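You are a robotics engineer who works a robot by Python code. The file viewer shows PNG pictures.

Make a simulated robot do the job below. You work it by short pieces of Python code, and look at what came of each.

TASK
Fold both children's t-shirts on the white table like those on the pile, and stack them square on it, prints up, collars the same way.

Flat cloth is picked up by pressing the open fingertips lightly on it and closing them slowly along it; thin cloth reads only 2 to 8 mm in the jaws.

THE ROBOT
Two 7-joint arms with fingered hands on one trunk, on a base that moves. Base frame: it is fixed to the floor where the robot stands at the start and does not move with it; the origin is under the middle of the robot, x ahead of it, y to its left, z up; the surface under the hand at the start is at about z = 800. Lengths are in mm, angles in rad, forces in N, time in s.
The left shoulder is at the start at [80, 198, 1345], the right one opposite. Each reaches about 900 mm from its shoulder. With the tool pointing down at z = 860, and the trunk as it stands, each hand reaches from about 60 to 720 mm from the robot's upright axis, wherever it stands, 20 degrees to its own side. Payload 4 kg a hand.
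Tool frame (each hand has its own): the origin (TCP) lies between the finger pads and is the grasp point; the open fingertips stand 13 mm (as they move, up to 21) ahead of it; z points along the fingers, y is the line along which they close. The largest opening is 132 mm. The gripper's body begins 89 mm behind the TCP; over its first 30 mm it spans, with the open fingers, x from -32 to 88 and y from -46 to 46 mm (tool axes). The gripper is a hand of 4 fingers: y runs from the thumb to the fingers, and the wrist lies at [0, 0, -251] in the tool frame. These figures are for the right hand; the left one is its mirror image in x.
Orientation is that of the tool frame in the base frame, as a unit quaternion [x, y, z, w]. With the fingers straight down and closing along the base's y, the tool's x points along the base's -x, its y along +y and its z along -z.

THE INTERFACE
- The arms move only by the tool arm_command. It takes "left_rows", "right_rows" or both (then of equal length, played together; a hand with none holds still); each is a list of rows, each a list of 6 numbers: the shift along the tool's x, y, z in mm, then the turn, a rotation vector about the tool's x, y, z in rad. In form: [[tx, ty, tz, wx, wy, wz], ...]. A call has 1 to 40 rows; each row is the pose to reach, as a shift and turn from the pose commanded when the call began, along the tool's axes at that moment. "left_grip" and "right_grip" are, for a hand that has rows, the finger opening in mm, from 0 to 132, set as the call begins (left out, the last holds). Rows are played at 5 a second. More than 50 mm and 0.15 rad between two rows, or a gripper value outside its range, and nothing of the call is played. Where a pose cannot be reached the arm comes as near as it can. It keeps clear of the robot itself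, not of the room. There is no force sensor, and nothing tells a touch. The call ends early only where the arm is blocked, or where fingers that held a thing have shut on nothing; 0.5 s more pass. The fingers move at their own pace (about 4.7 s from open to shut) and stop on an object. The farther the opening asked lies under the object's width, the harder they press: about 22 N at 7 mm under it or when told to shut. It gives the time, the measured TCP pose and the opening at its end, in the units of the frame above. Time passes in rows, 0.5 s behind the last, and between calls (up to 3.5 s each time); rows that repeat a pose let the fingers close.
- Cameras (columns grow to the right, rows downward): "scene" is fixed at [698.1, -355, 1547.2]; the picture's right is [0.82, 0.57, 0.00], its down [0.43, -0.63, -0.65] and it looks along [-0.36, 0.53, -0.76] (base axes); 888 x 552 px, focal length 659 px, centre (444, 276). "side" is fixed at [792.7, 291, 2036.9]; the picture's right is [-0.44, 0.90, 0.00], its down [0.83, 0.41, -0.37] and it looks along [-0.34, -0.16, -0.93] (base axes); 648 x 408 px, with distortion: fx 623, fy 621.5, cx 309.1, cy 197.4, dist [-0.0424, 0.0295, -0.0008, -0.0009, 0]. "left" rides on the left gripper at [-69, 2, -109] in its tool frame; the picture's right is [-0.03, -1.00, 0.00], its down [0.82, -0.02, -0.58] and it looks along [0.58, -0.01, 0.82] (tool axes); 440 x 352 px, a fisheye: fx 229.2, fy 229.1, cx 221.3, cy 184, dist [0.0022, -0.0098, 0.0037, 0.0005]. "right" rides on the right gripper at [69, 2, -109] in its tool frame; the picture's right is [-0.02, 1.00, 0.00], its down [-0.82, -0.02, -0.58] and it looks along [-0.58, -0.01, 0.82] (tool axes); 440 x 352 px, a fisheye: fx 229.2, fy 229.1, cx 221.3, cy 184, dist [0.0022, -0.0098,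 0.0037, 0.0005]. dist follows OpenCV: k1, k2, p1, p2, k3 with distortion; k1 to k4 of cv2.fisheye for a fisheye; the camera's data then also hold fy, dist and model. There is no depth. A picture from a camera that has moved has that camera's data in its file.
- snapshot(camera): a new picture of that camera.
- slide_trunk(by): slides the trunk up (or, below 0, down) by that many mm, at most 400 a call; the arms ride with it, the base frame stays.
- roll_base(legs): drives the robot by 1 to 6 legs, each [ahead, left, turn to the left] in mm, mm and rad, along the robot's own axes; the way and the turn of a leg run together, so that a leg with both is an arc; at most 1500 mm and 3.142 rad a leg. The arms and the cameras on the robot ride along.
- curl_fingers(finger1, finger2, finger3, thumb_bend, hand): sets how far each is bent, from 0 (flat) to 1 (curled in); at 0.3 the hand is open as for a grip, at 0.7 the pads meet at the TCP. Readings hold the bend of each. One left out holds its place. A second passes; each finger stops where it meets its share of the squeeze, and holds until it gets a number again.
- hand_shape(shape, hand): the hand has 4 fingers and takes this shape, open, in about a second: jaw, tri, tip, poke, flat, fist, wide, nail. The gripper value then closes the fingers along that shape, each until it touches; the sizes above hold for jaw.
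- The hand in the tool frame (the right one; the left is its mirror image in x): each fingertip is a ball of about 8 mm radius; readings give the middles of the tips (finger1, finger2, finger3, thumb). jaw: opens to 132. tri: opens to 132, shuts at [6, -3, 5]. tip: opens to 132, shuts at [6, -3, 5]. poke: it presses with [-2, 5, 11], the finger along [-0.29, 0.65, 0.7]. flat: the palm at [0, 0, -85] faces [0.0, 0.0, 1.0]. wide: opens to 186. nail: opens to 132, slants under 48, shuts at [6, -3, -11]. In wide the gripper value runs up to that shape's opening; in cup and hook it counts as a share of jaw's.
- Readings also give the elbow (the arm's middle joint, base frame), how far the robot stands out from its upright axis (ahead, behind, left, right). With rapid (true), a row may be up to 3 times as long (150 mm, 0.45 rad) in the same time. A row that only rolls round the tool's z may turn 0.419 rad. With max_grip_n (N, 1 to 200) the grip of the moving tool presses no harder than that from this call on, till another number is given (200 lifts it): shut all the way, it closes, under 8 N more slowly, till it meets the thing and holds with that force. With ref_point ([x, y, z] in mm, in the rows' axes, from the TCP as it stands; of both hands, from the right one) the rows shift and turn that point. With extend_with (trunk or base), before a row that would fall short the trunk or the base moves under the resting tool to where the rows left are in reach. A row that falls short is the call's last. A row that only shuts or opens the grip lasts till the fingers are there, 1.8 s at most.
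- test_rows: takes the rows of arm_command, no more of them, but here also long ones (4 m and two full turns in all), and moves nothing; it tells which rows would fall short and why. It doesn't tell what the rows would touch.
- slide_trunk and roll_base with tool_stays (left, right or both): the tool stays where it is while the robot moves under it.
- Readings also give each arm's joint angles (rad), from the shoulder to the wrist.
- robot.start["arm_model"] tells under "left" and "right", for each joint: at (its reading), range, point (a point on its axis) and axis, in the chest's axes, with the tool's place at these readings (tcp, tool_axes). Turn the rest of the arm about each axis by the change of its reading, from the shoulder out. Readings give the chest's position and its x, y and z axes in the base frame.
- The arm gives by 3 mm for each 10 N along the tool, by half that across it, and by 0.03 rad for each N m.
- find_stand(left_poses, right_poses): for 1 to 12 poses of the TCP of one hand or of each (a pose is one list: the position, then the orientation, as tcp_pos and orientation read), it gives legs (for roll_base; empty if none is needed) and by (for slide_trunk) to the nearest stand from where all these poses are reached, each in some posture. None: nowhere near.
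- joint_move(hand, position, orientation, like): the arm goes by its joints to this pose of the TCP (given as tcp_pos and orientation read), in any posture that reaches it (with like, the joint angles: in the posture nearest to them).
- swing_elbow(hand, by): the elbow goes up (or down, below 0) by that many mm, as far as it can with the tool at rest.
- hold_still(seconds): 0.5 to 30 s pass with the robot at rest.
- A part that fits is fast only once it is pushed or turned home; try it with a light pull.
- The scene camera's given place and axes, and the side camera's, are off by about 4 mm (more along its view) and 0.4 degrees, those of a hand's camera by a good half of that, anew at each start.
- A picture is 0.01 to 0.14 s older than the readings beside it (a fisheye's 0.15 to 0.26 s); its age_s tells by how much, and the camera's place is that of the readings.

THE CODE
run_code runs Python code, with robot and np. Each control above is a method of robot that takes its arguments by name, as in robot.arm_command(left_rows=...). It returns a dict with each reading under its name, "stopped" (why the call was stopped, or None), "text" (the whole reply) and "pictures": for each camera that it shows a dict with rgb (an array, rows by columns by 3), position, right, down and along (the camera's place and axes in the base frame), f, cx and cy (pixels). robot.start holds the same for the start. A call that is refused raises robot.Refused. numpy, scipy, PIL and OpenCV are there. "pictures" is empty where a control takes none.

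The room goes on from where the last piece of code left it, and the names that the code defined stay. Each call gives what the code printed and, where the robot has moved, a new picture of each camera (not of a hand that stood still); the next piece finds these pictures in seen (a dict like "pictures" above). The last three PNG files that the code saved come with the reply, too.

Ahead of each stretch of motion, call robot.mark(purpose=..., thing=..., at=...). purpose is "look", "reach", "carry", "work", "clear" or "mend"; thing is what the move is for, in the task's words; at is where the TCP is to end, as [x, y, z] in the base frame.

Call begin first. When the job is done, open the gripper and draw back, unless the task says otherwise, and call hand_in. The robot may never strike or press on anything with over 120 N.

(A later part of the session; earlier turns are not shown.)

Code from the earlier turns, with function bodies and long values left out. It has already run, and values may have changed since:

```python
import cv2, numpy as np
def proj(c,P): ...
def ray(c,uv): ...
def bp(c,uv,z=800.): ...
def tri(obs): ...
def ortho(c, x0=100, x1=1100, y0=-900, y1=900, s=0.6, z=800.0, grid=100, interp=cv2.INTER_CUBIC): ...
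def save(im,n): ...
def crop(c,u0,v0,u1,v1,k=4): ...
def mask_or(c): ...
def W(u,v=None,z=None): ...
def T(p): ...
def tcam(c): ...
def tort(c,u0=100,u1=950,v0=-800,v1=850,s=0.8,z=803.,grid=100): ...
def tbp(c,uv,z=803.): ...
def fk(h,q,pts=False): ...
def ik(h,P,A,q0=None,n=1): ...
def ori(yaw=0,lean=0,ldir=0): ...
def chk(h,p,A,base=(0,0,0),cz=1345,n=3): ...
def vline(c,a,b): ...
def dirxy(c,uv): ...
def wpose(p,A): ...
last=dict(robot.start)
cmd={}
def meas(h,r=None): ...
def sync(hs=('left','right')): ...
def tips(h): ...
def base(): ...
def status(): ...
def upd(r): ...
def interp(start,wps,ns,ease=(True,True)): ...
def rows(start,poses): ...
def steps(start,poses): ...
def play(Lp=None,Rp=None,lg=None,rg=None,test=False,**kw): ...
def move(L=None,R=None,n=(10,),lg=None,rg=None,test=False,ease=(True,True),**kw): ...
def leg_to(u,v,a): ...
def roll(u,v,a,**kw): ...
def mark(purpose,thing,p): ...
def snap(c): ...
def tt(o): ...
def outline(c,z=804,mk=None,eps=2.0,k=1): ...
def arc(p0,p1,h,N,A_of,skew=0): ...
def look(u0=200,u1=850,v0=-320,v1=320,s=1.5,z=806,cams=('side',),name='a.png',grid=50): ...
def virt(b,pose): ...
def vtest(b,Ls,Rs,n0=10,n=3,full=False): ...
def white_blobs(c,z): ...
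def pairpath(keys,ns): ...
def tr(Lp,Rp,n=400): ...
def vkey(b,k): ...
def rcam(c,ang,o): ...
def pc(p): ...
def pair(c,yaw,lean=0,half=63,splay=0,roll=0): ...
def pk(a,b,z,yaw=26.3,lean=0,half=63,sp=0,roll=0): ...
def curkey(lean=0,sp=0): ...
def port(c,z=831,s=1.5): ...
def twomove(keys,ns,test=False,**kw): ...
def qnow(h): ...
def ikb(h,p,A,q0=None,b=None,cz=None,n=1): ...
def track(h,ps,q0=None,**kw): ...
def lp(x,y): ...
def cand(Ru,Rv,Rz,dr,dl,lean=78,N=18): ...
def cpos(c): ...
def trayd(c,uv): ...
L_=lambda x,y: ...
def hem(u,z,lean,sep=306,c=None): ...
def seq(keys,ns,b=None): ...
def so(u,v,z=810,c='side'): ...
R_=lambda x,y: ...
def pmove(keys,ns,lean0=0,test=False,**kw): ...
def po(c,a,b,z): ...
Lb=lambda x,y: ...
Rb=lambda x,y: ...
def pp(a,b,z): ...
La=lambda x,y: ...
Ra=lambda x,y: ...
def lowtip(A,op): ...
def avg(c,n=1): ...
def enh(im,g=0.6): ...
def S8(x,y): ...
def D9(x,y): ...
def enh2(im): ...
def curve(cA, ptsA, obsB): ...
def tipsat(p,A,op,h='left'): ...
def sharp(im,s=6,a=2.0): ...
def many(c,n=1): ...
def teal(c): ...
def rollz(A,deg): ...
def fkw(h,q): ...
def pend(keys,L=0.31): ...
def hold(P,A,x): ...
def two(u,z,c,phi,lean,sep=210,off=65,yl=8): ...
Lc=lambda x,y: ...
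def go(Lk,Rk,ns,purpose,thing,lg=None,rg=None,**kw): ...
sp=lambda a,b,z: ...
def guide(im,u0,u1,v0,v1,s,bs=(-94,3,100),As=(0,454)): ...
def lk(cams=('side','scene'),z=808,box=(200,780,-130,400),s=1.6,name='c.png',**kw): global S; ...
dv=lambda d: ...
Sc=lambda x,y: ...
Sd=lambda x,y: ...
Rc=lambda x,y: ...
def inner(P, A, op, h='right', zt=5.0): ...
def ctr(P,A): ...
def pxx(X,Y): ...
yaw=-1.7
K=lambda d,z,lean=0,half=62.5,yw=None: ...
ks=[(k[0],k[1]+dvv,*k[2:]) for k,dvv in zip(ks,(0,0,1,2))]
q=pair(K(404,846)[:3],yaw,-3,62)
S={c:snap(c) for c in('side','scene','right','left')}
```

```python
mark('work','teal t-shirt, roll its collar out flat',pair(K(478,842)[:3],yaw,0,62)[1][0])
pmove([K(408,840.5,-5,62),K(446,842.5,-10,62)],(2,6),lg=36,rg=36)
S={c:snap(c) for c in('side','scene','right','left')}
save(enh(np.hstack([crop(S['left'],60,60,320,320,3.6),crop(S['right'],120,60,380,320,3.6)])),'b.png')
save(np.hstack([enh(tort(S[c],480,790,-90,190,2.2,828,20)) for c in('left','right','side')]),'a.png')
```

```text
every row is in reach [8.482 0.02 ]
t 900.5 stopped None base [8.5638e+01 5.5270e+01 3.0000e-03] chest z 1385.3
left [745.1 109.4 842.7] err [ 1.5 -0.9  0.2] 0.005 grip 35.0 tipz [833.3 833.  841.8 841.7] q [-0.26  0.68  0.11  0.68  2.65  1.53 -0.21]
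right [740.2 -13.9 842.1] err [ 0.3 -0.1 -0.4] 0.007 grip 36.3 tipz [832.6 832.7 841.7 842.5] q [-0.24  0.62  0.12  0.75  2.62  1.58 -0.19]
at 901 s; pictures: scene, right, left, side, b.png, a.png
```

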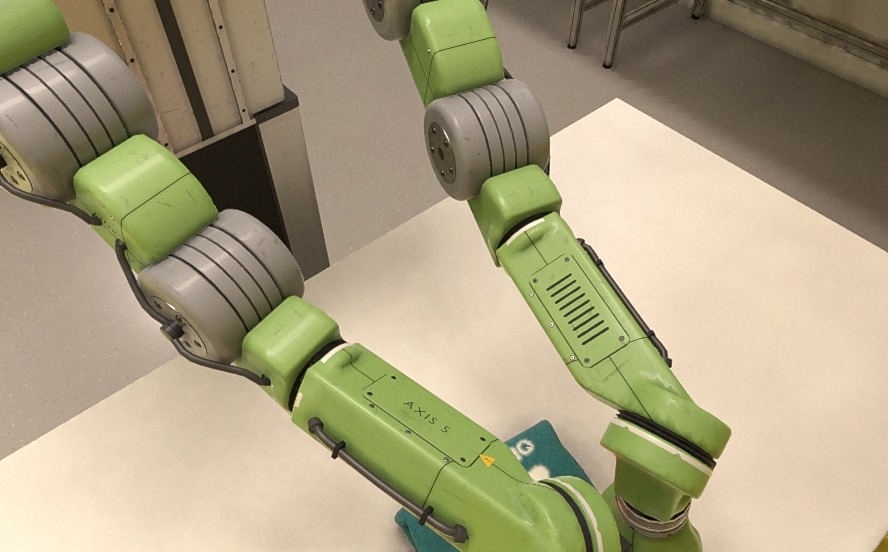

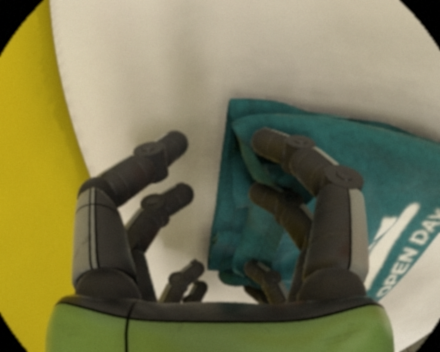

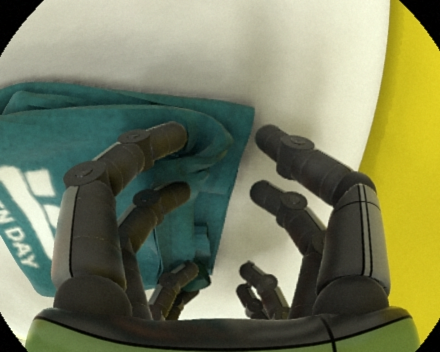

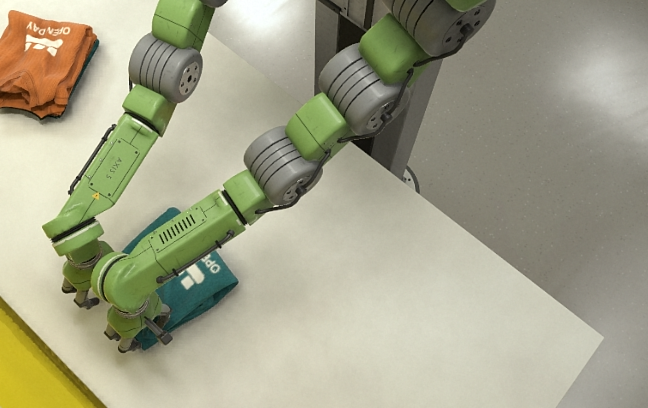

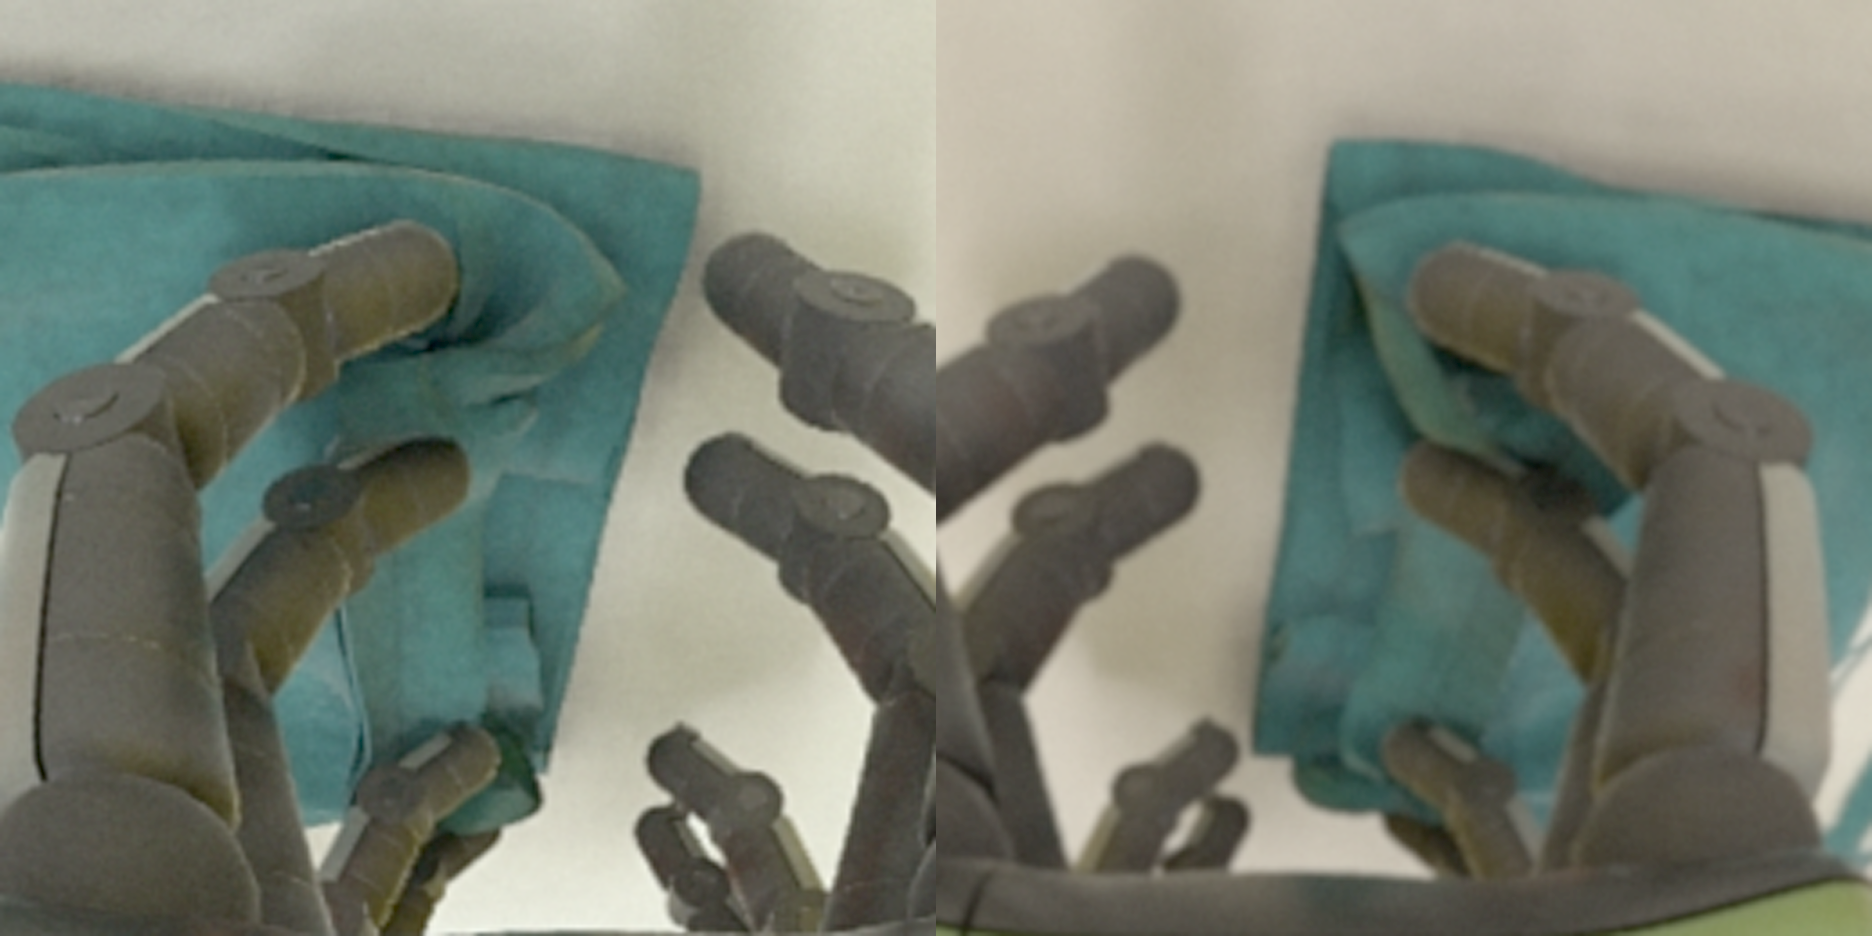

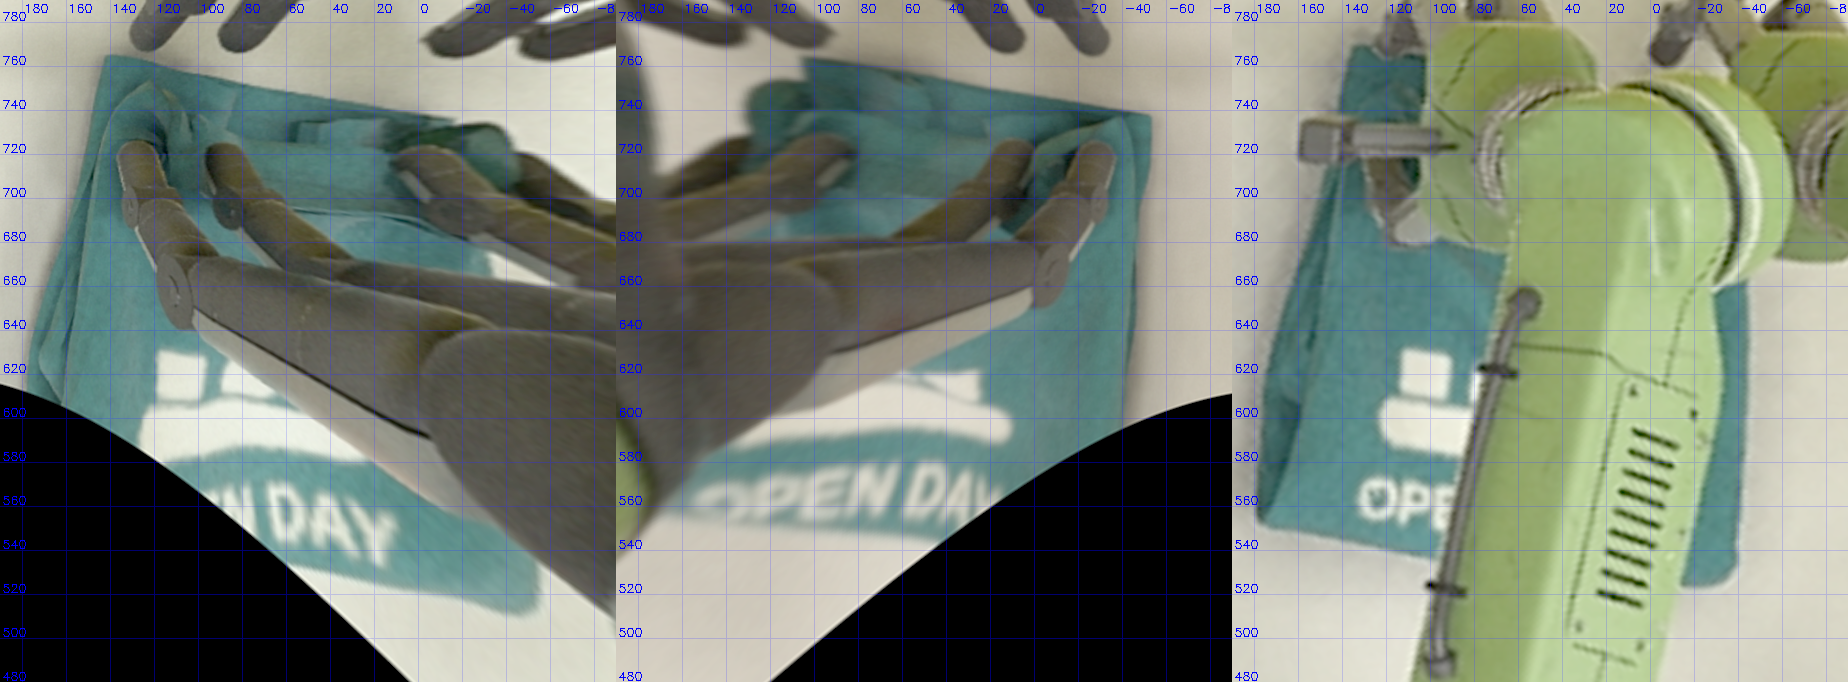

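```python
yaw=-7; ax=dv(yaw); c0=np.array([700,50,0])
mark('mend','teal t-shirt, its collar',pair(K(-25,885)[:3],yaw,0,62)[1][0])
pmove([(741,48,868,-2.5,-10,62),K(10,888,-6,62),K(-25,885,-4,62)],(3,3,3),lg=16,rg=16)
S={c:snap(c) for c in('side','scene','right','left')}
save(enh(np.hstack([crop(S['left'],100,60,380,320,3.3),crop(S['right'],60,60,340,320,3.3)])),'b.png')
save(np.hstack([enh(tort(S[c],500,800,-90,210,3,826,20)) for c in('left','right')]),'a.png')
```

```text
every row is in reach [16.503  0.047]
t 903.1 stopped None base [8.5638e+01 5.5270e+01 3.0000e-03] chest z 1385.3
left [683.4 114.5 885.2] err [ 0.6 -0.1  0.2] 0.004 grip 15.5 tipz [879.5 878.7 881.4 881.9] q [-0.27  0.38  0.39  0.92  2.48  1.99 -0.51]
right [667.9  -8.6 884.3] err [ 0.3 -0.1 -0.7] 0.011 grip 15.8 tipz [878.6 877.8 880.7 880.9] q [-0.28  0.33  0.38  1.03  2.41  2.05 -0.3 ]
at 903 s; pictures: scene, right, left, side, b.png, a.png
```

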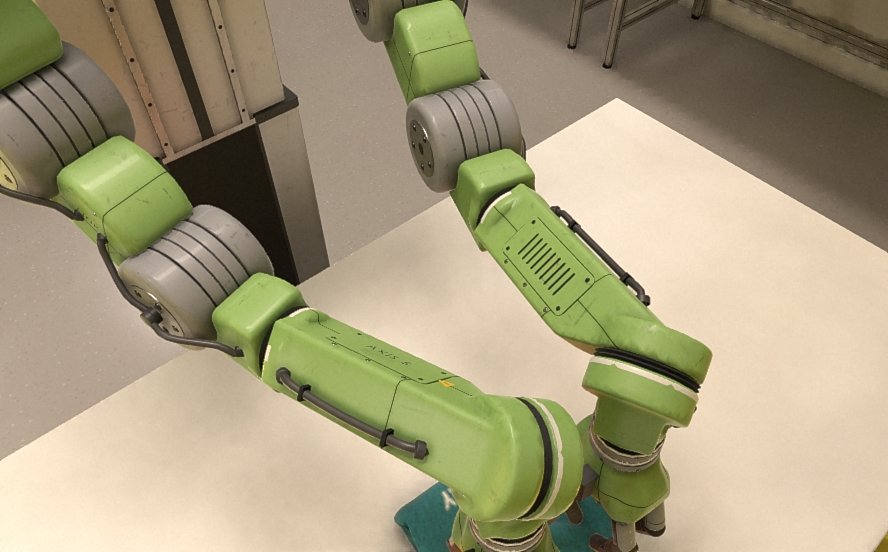

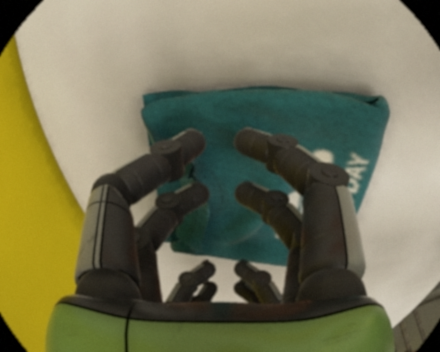

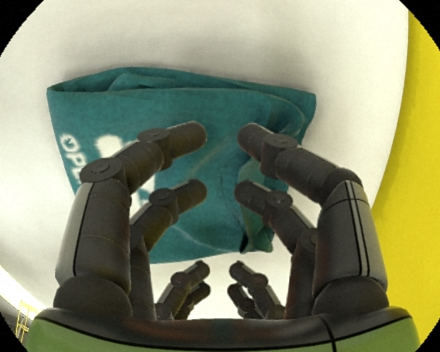

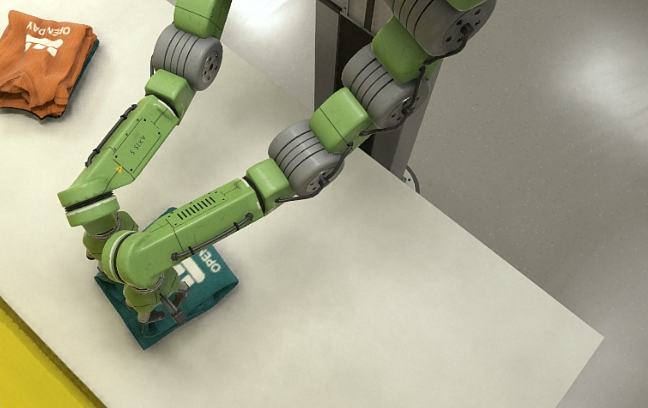

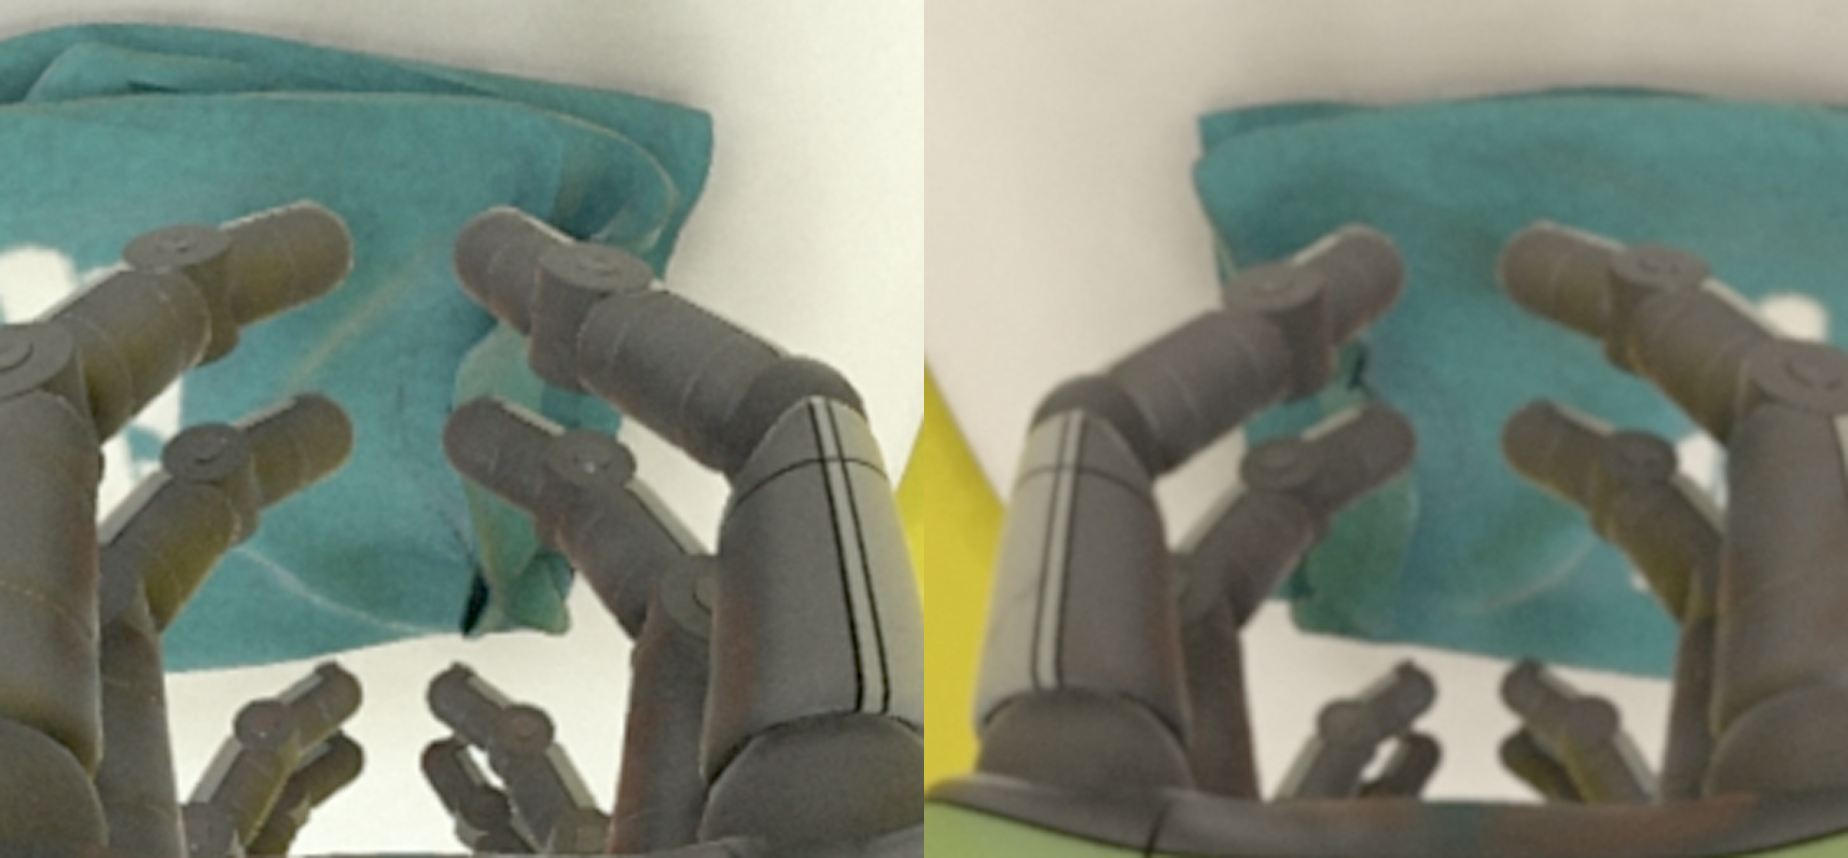

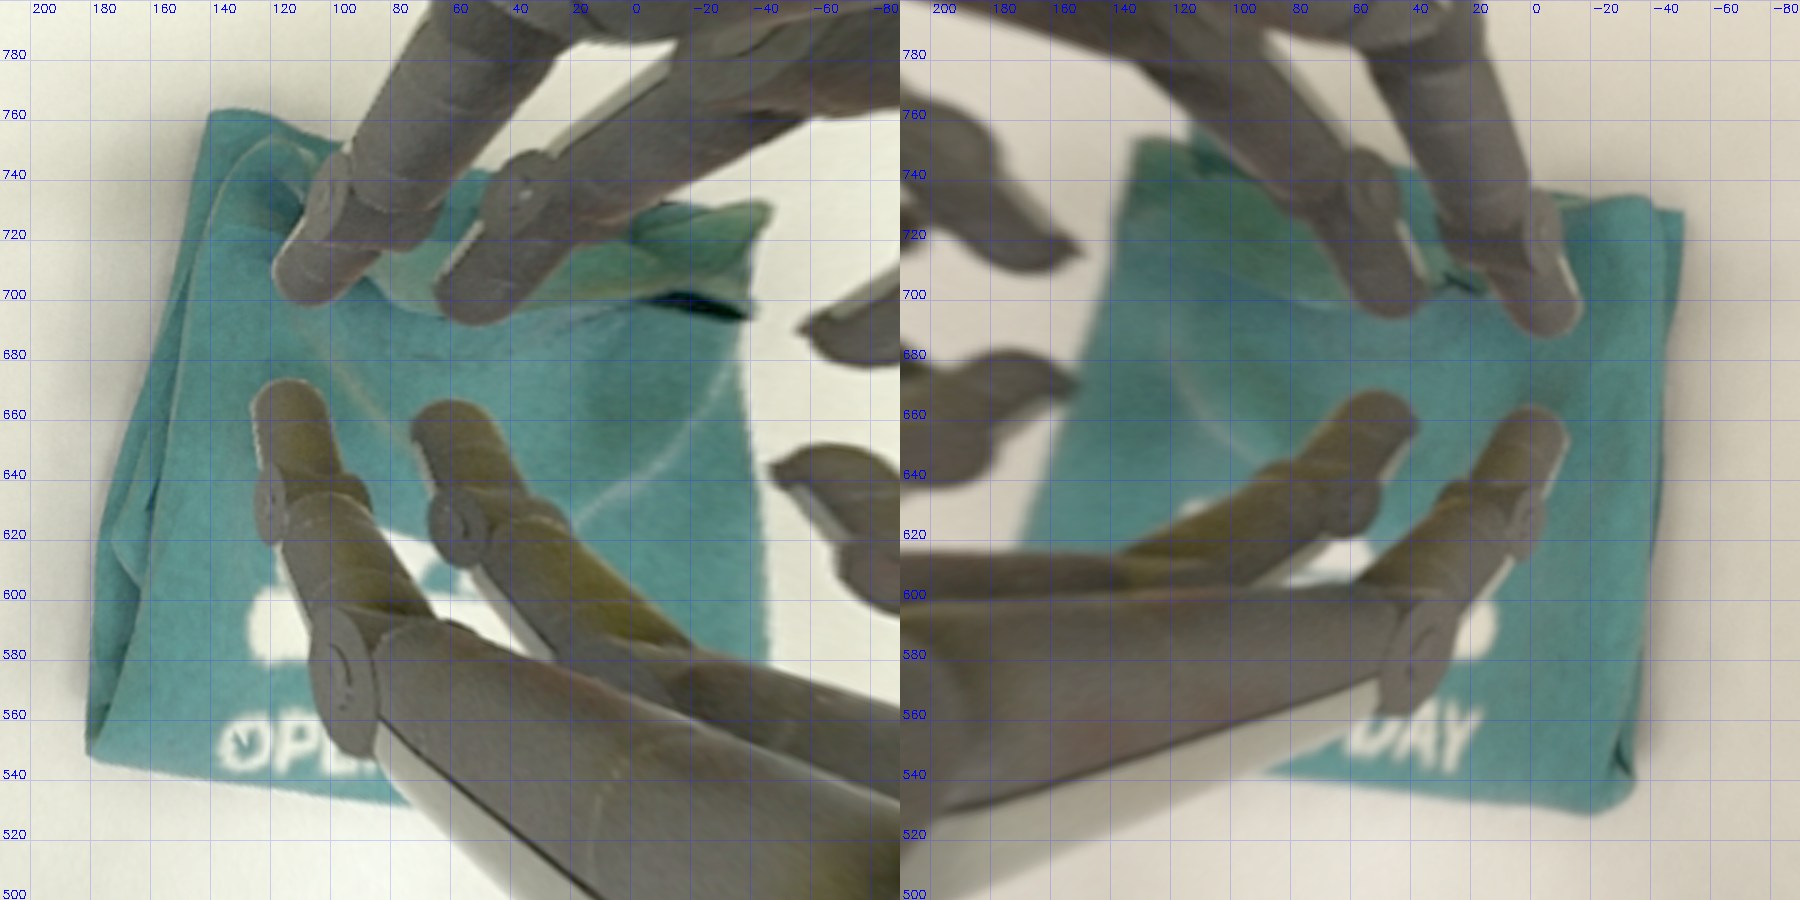

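```python
def spread(N,yaw,op,dz,half=62):
    l=-np.degrees(np.arcsin(dz/(op+16))); ps=pair(N,yaw,l,half)
    return [inner(p,A,op) for p,A in ps]
N=np.array([655,57,824.5])
q=spread(N,yaw,16,7); q0=spread(N+[0,0,25],yaw,16,5)
go([q0[0],q[0]],[q0[1],q[1]],(3,4),'mend','teal t-shirt, its collar')
ops=np.r_[np.linspace(16,90,14)[1:],90]
qs=[spread(N,yaw,o,7) for o in ops]
Lp=[a for a,b in qs]; Rp=[b for a,b in qs]; t_=tr(Lp,Rp); print(t_)
S={c:snap(c) for c in('right','left')}
a_=np.hstack([crop(S['left'],100,60,380,320,3),crop(S['right'],60,60,340,320,3)])
if t_.startswith('every'):
    mark('mend','teal t-shirt, roll its collar out flat',Rp[-1][0]); play(Lp,Rp,90,90); status()
S={c:snap(c) for c in('side','right','left')}
save(enh(np.vstack([a_,np.hstack([crop(S['left'],100,60,380,320,3),crop(S['right'],60,60,340,320,3)])])),'b.png')
save(np.hstack([enh(tort(S[c],500,800,-90,210,3,826,20)) for c in('left','right')]),'a.png')
```

```text
every row is in reach [3, 4]
t 904.7 stopped None base [8.5638e+01 5.5270e+01 3.0000e-03] chest z 1385.4
left [678.1 116.1 833.5] err [ 1.1 -0.7  0.6] 0.002 grip 15.8 tipz [825.5 824.7 832.1 832.7] q [-0.28  0.26  0.31  1.04  2.6   1.67 -0.34]
right [662.3  -6.2 832.8] err [ 0.5  0.1 -0.1] 0.008 grip 15.8 tipz [824.9 824.2 831.5 831.6] q [-0.31  0.23  0.29  1.12  2.51  1.74 -0.09]
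every row is in reach
t 908.2 stopped None base [8.5638e+01 5.5270e+01 3.0000e-03] chest z 1385.3
left [715.8 111.9 832.9] err [ 1.  -0.2 -0.1] 0.003 grip 90.1 tipz [824.5 824.  830.8 830.7] q [-0.26  0.66  0.14  0.65  2.64  1.64 -0.35]
right [699.7 -10.9 832.6] err [ 0.1  0.  -0.4] 0.008 grip 91.1 tipz [822.2 823.5 830.2 831.7] q [-0.25  0.55  0.17  0.79  2.57  1.74 -0.16]
at 908 s; pictures: scene, right, left, side, b.png, a.png
```

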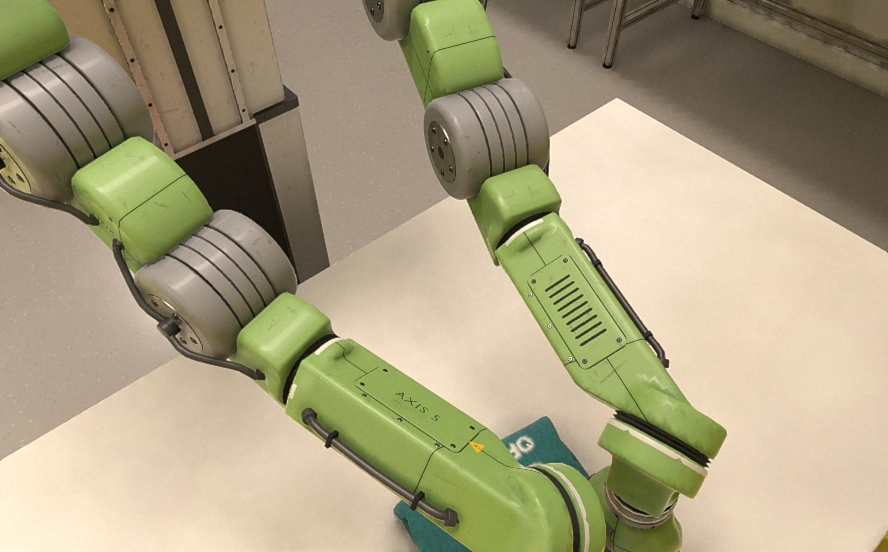

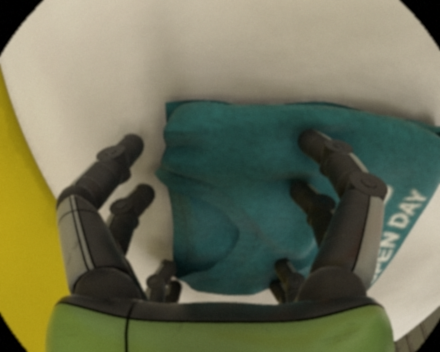

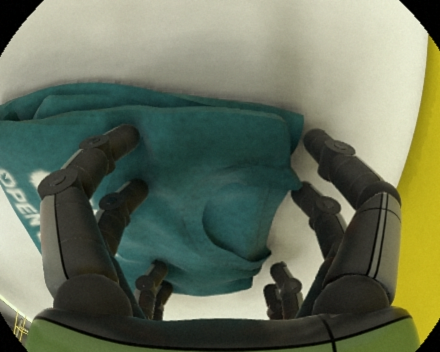

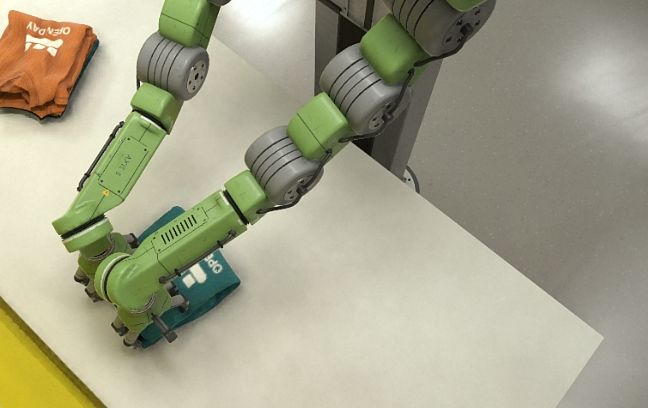

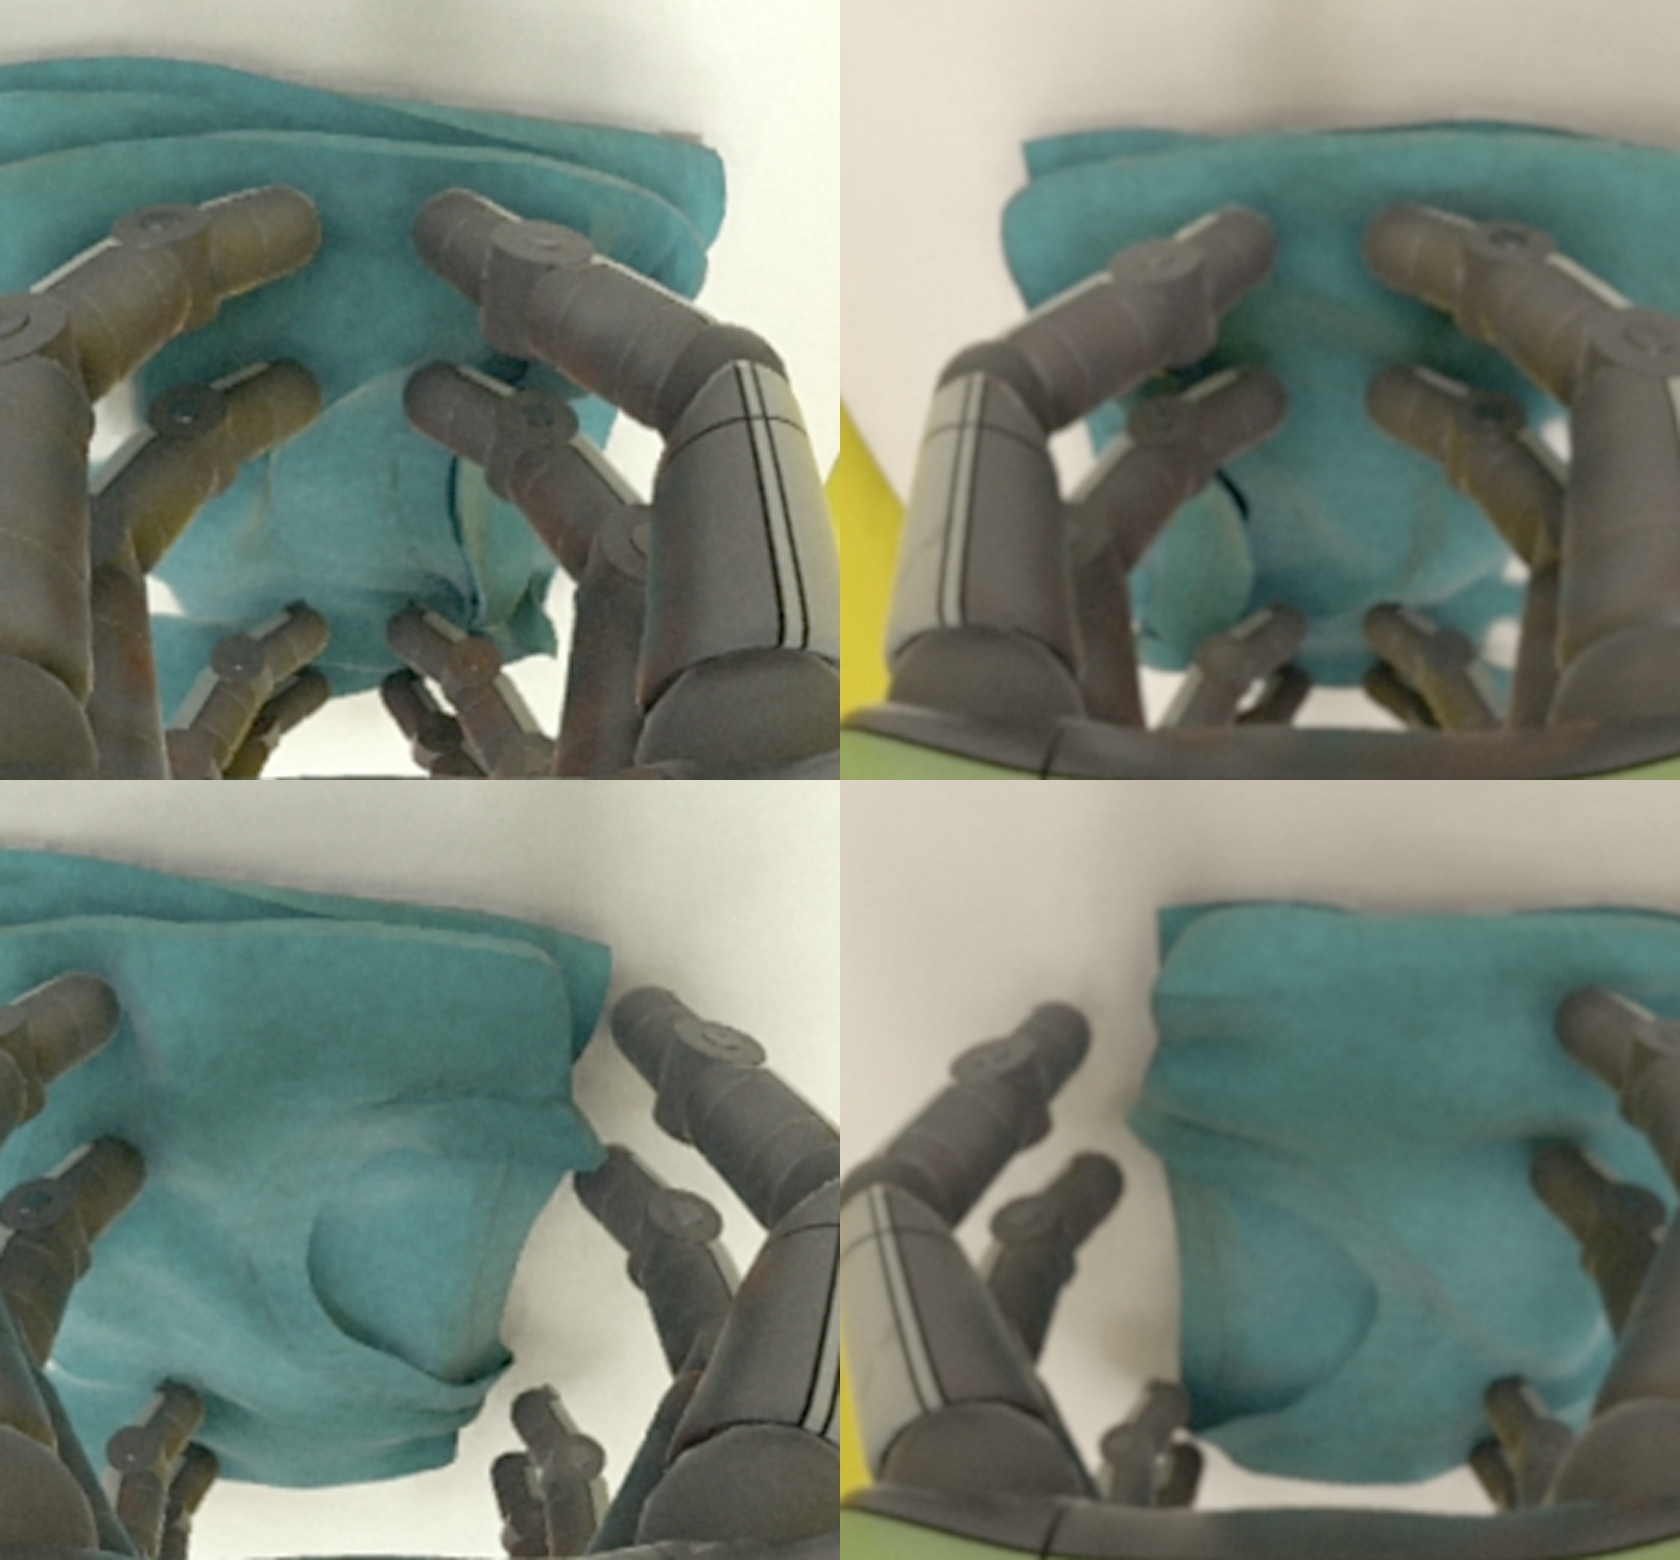

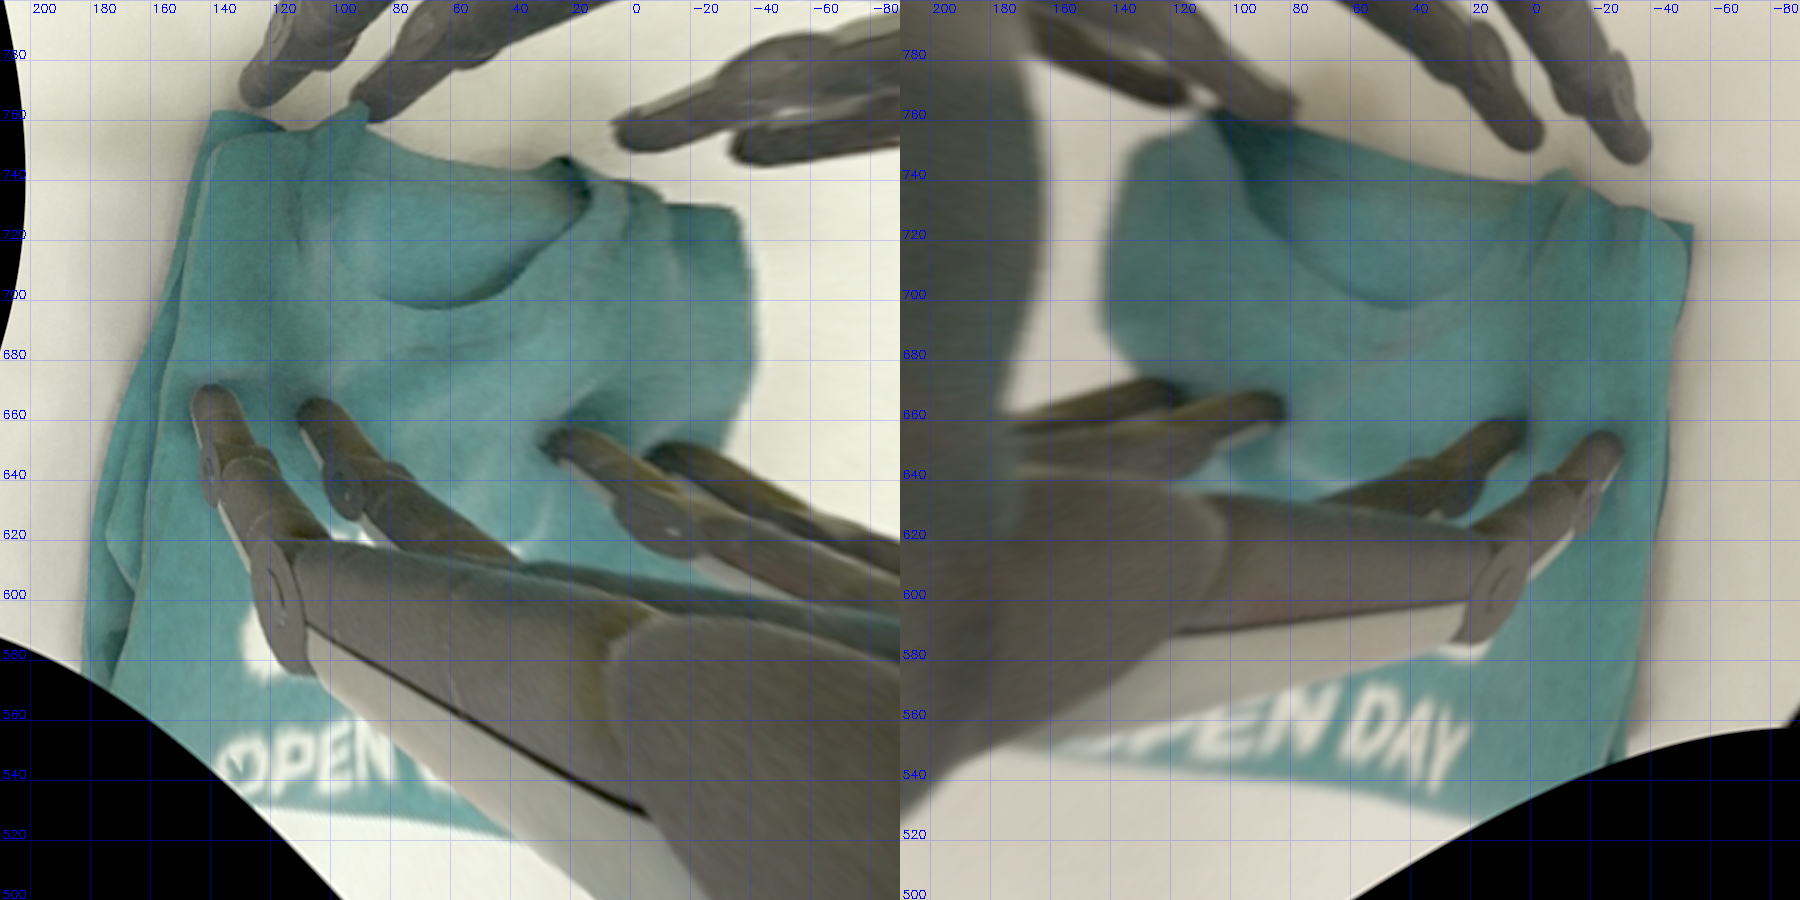

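```python
yaw=-8; ax=dv(yaw); c0=np.array([704.4,52,0])
for lean in (2,0,-2):
    ps=[pair(k[:3],*k[3:]) for k in (K(3,850,-3,63),K(0,846,lean,63),K(0,817,lean,63),K(-21,817,lean,63))]
    print(lean,tr(interp(cmd['left'],[p[0] for p in ps],(3,4,4,3)),interp(cmd['right'],[p[1] for p in ps],(3,4,4,3)))[:150])
B=(95,-430,0)
for lean in (0,-8,-15):
  for ztop in (1065,):
    ks=[pk(0,5,ztop-45,25.8,lean,63),pk(20,5,1015-45,25.8,lean,63),pk(70,5,1000-45,25.8,lean*.6,63),pk(115,5,965-45,25.8,0,63),pk(158,5,890-45,25.8,0,63),pk(185,5,885-45,25.8,-4,63)]
    ps=[pair(k[:3],*k[3:]) for k in ks]
    print(lean,ztop,vtest(B,[p[0] for p in ps],[p[1] for p in ps],14,4)[:250])
```

```text
2 left hand would fall short: row 10, 11 (row 10: the arm is stretched; short by 6.0 mm and 0.0 rad
0 every row is in reach
-2 every row is in reach
0 1065 every row is in reach
-8 1065 every row is in reach
-15 1065 every row is in reach
at 908 s; pictures: scene, side
```

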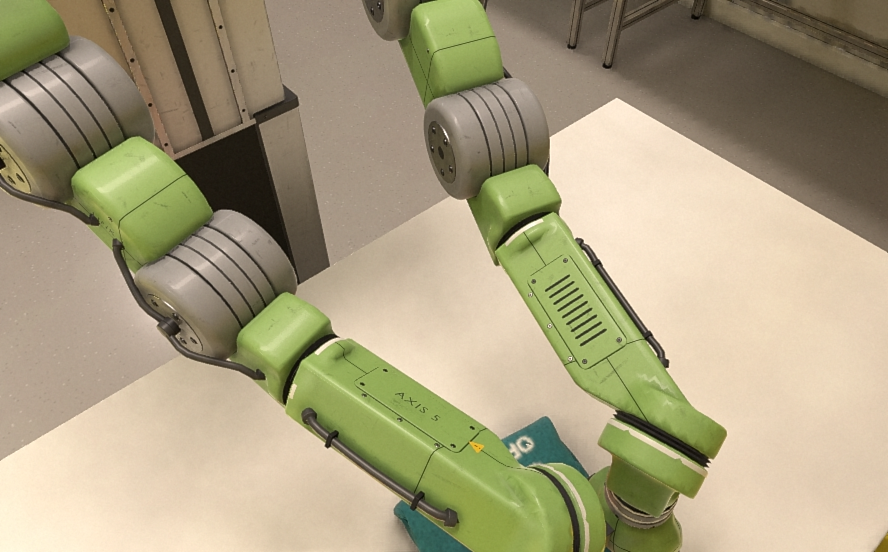

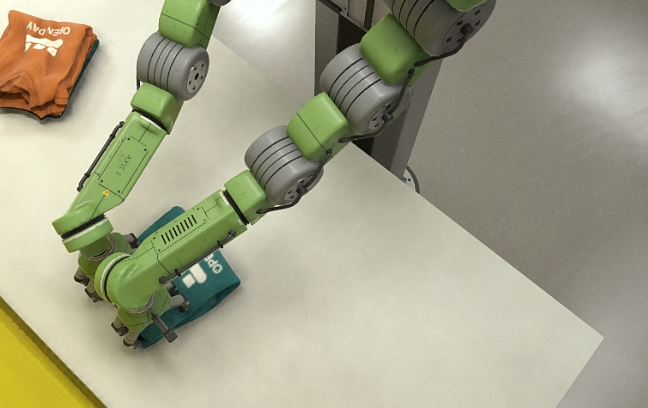

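```python
mark('reach','folded teal t-shirt, its collar end',pair(K(0,817)[:3],yaw,0,63)[1][0])
pmove([K(2,860,-3,62.5),K(0,858,-1,63)],(3,4),lg=50,rg=50)
S={c:snap(c) for c in('side','right','left')}
ims=[]
for c in('left','right'):
    im=enh(tort(S[c],560,800,-90,210,3,820,20))
    for p,A in pair(K(0,817)[:3],yaw,0,63):
        for t in tipsat(p,A,50): cv2.circle(im,(int((210-t[1])*3),int((800-t[0])*3)),24,(255,0,0),1)
    ims.append(im)
save(np.hstack(ims),'a.png')
save(enh(np.hstack([crop(S['left'],100,60,380,320,3.3),crop(S['right'],60,60,340,320,3.3)])),'b.png')
```

```text
every row is in reach [1.2433e+01 1.1000e-02]
t 910.0 stopped None base [8.5638e+01 5.5270e+01 3.0000e-03] chest z 1385.3
left [714.8 113.5 858.3] err [ 1.7 -0.9  0.3] 0.008 grip 48.8 tipz [851.4 852.8 854.6 853.2] q [-0.26  0.66  0.19  0.65  2.59  1.78 -0.43]
right [695.9 -10.3 857.5] err [ 0.3  0.1 -0.5] 0.01 grip 48.8 tipz [851.9 851.6 853.  853.5] q [-0.25  0.55  0.22  0.79  2.52  1.89 -0.21]
at 910 s; pictures: scene, right, left, side, a.png, b.png
```

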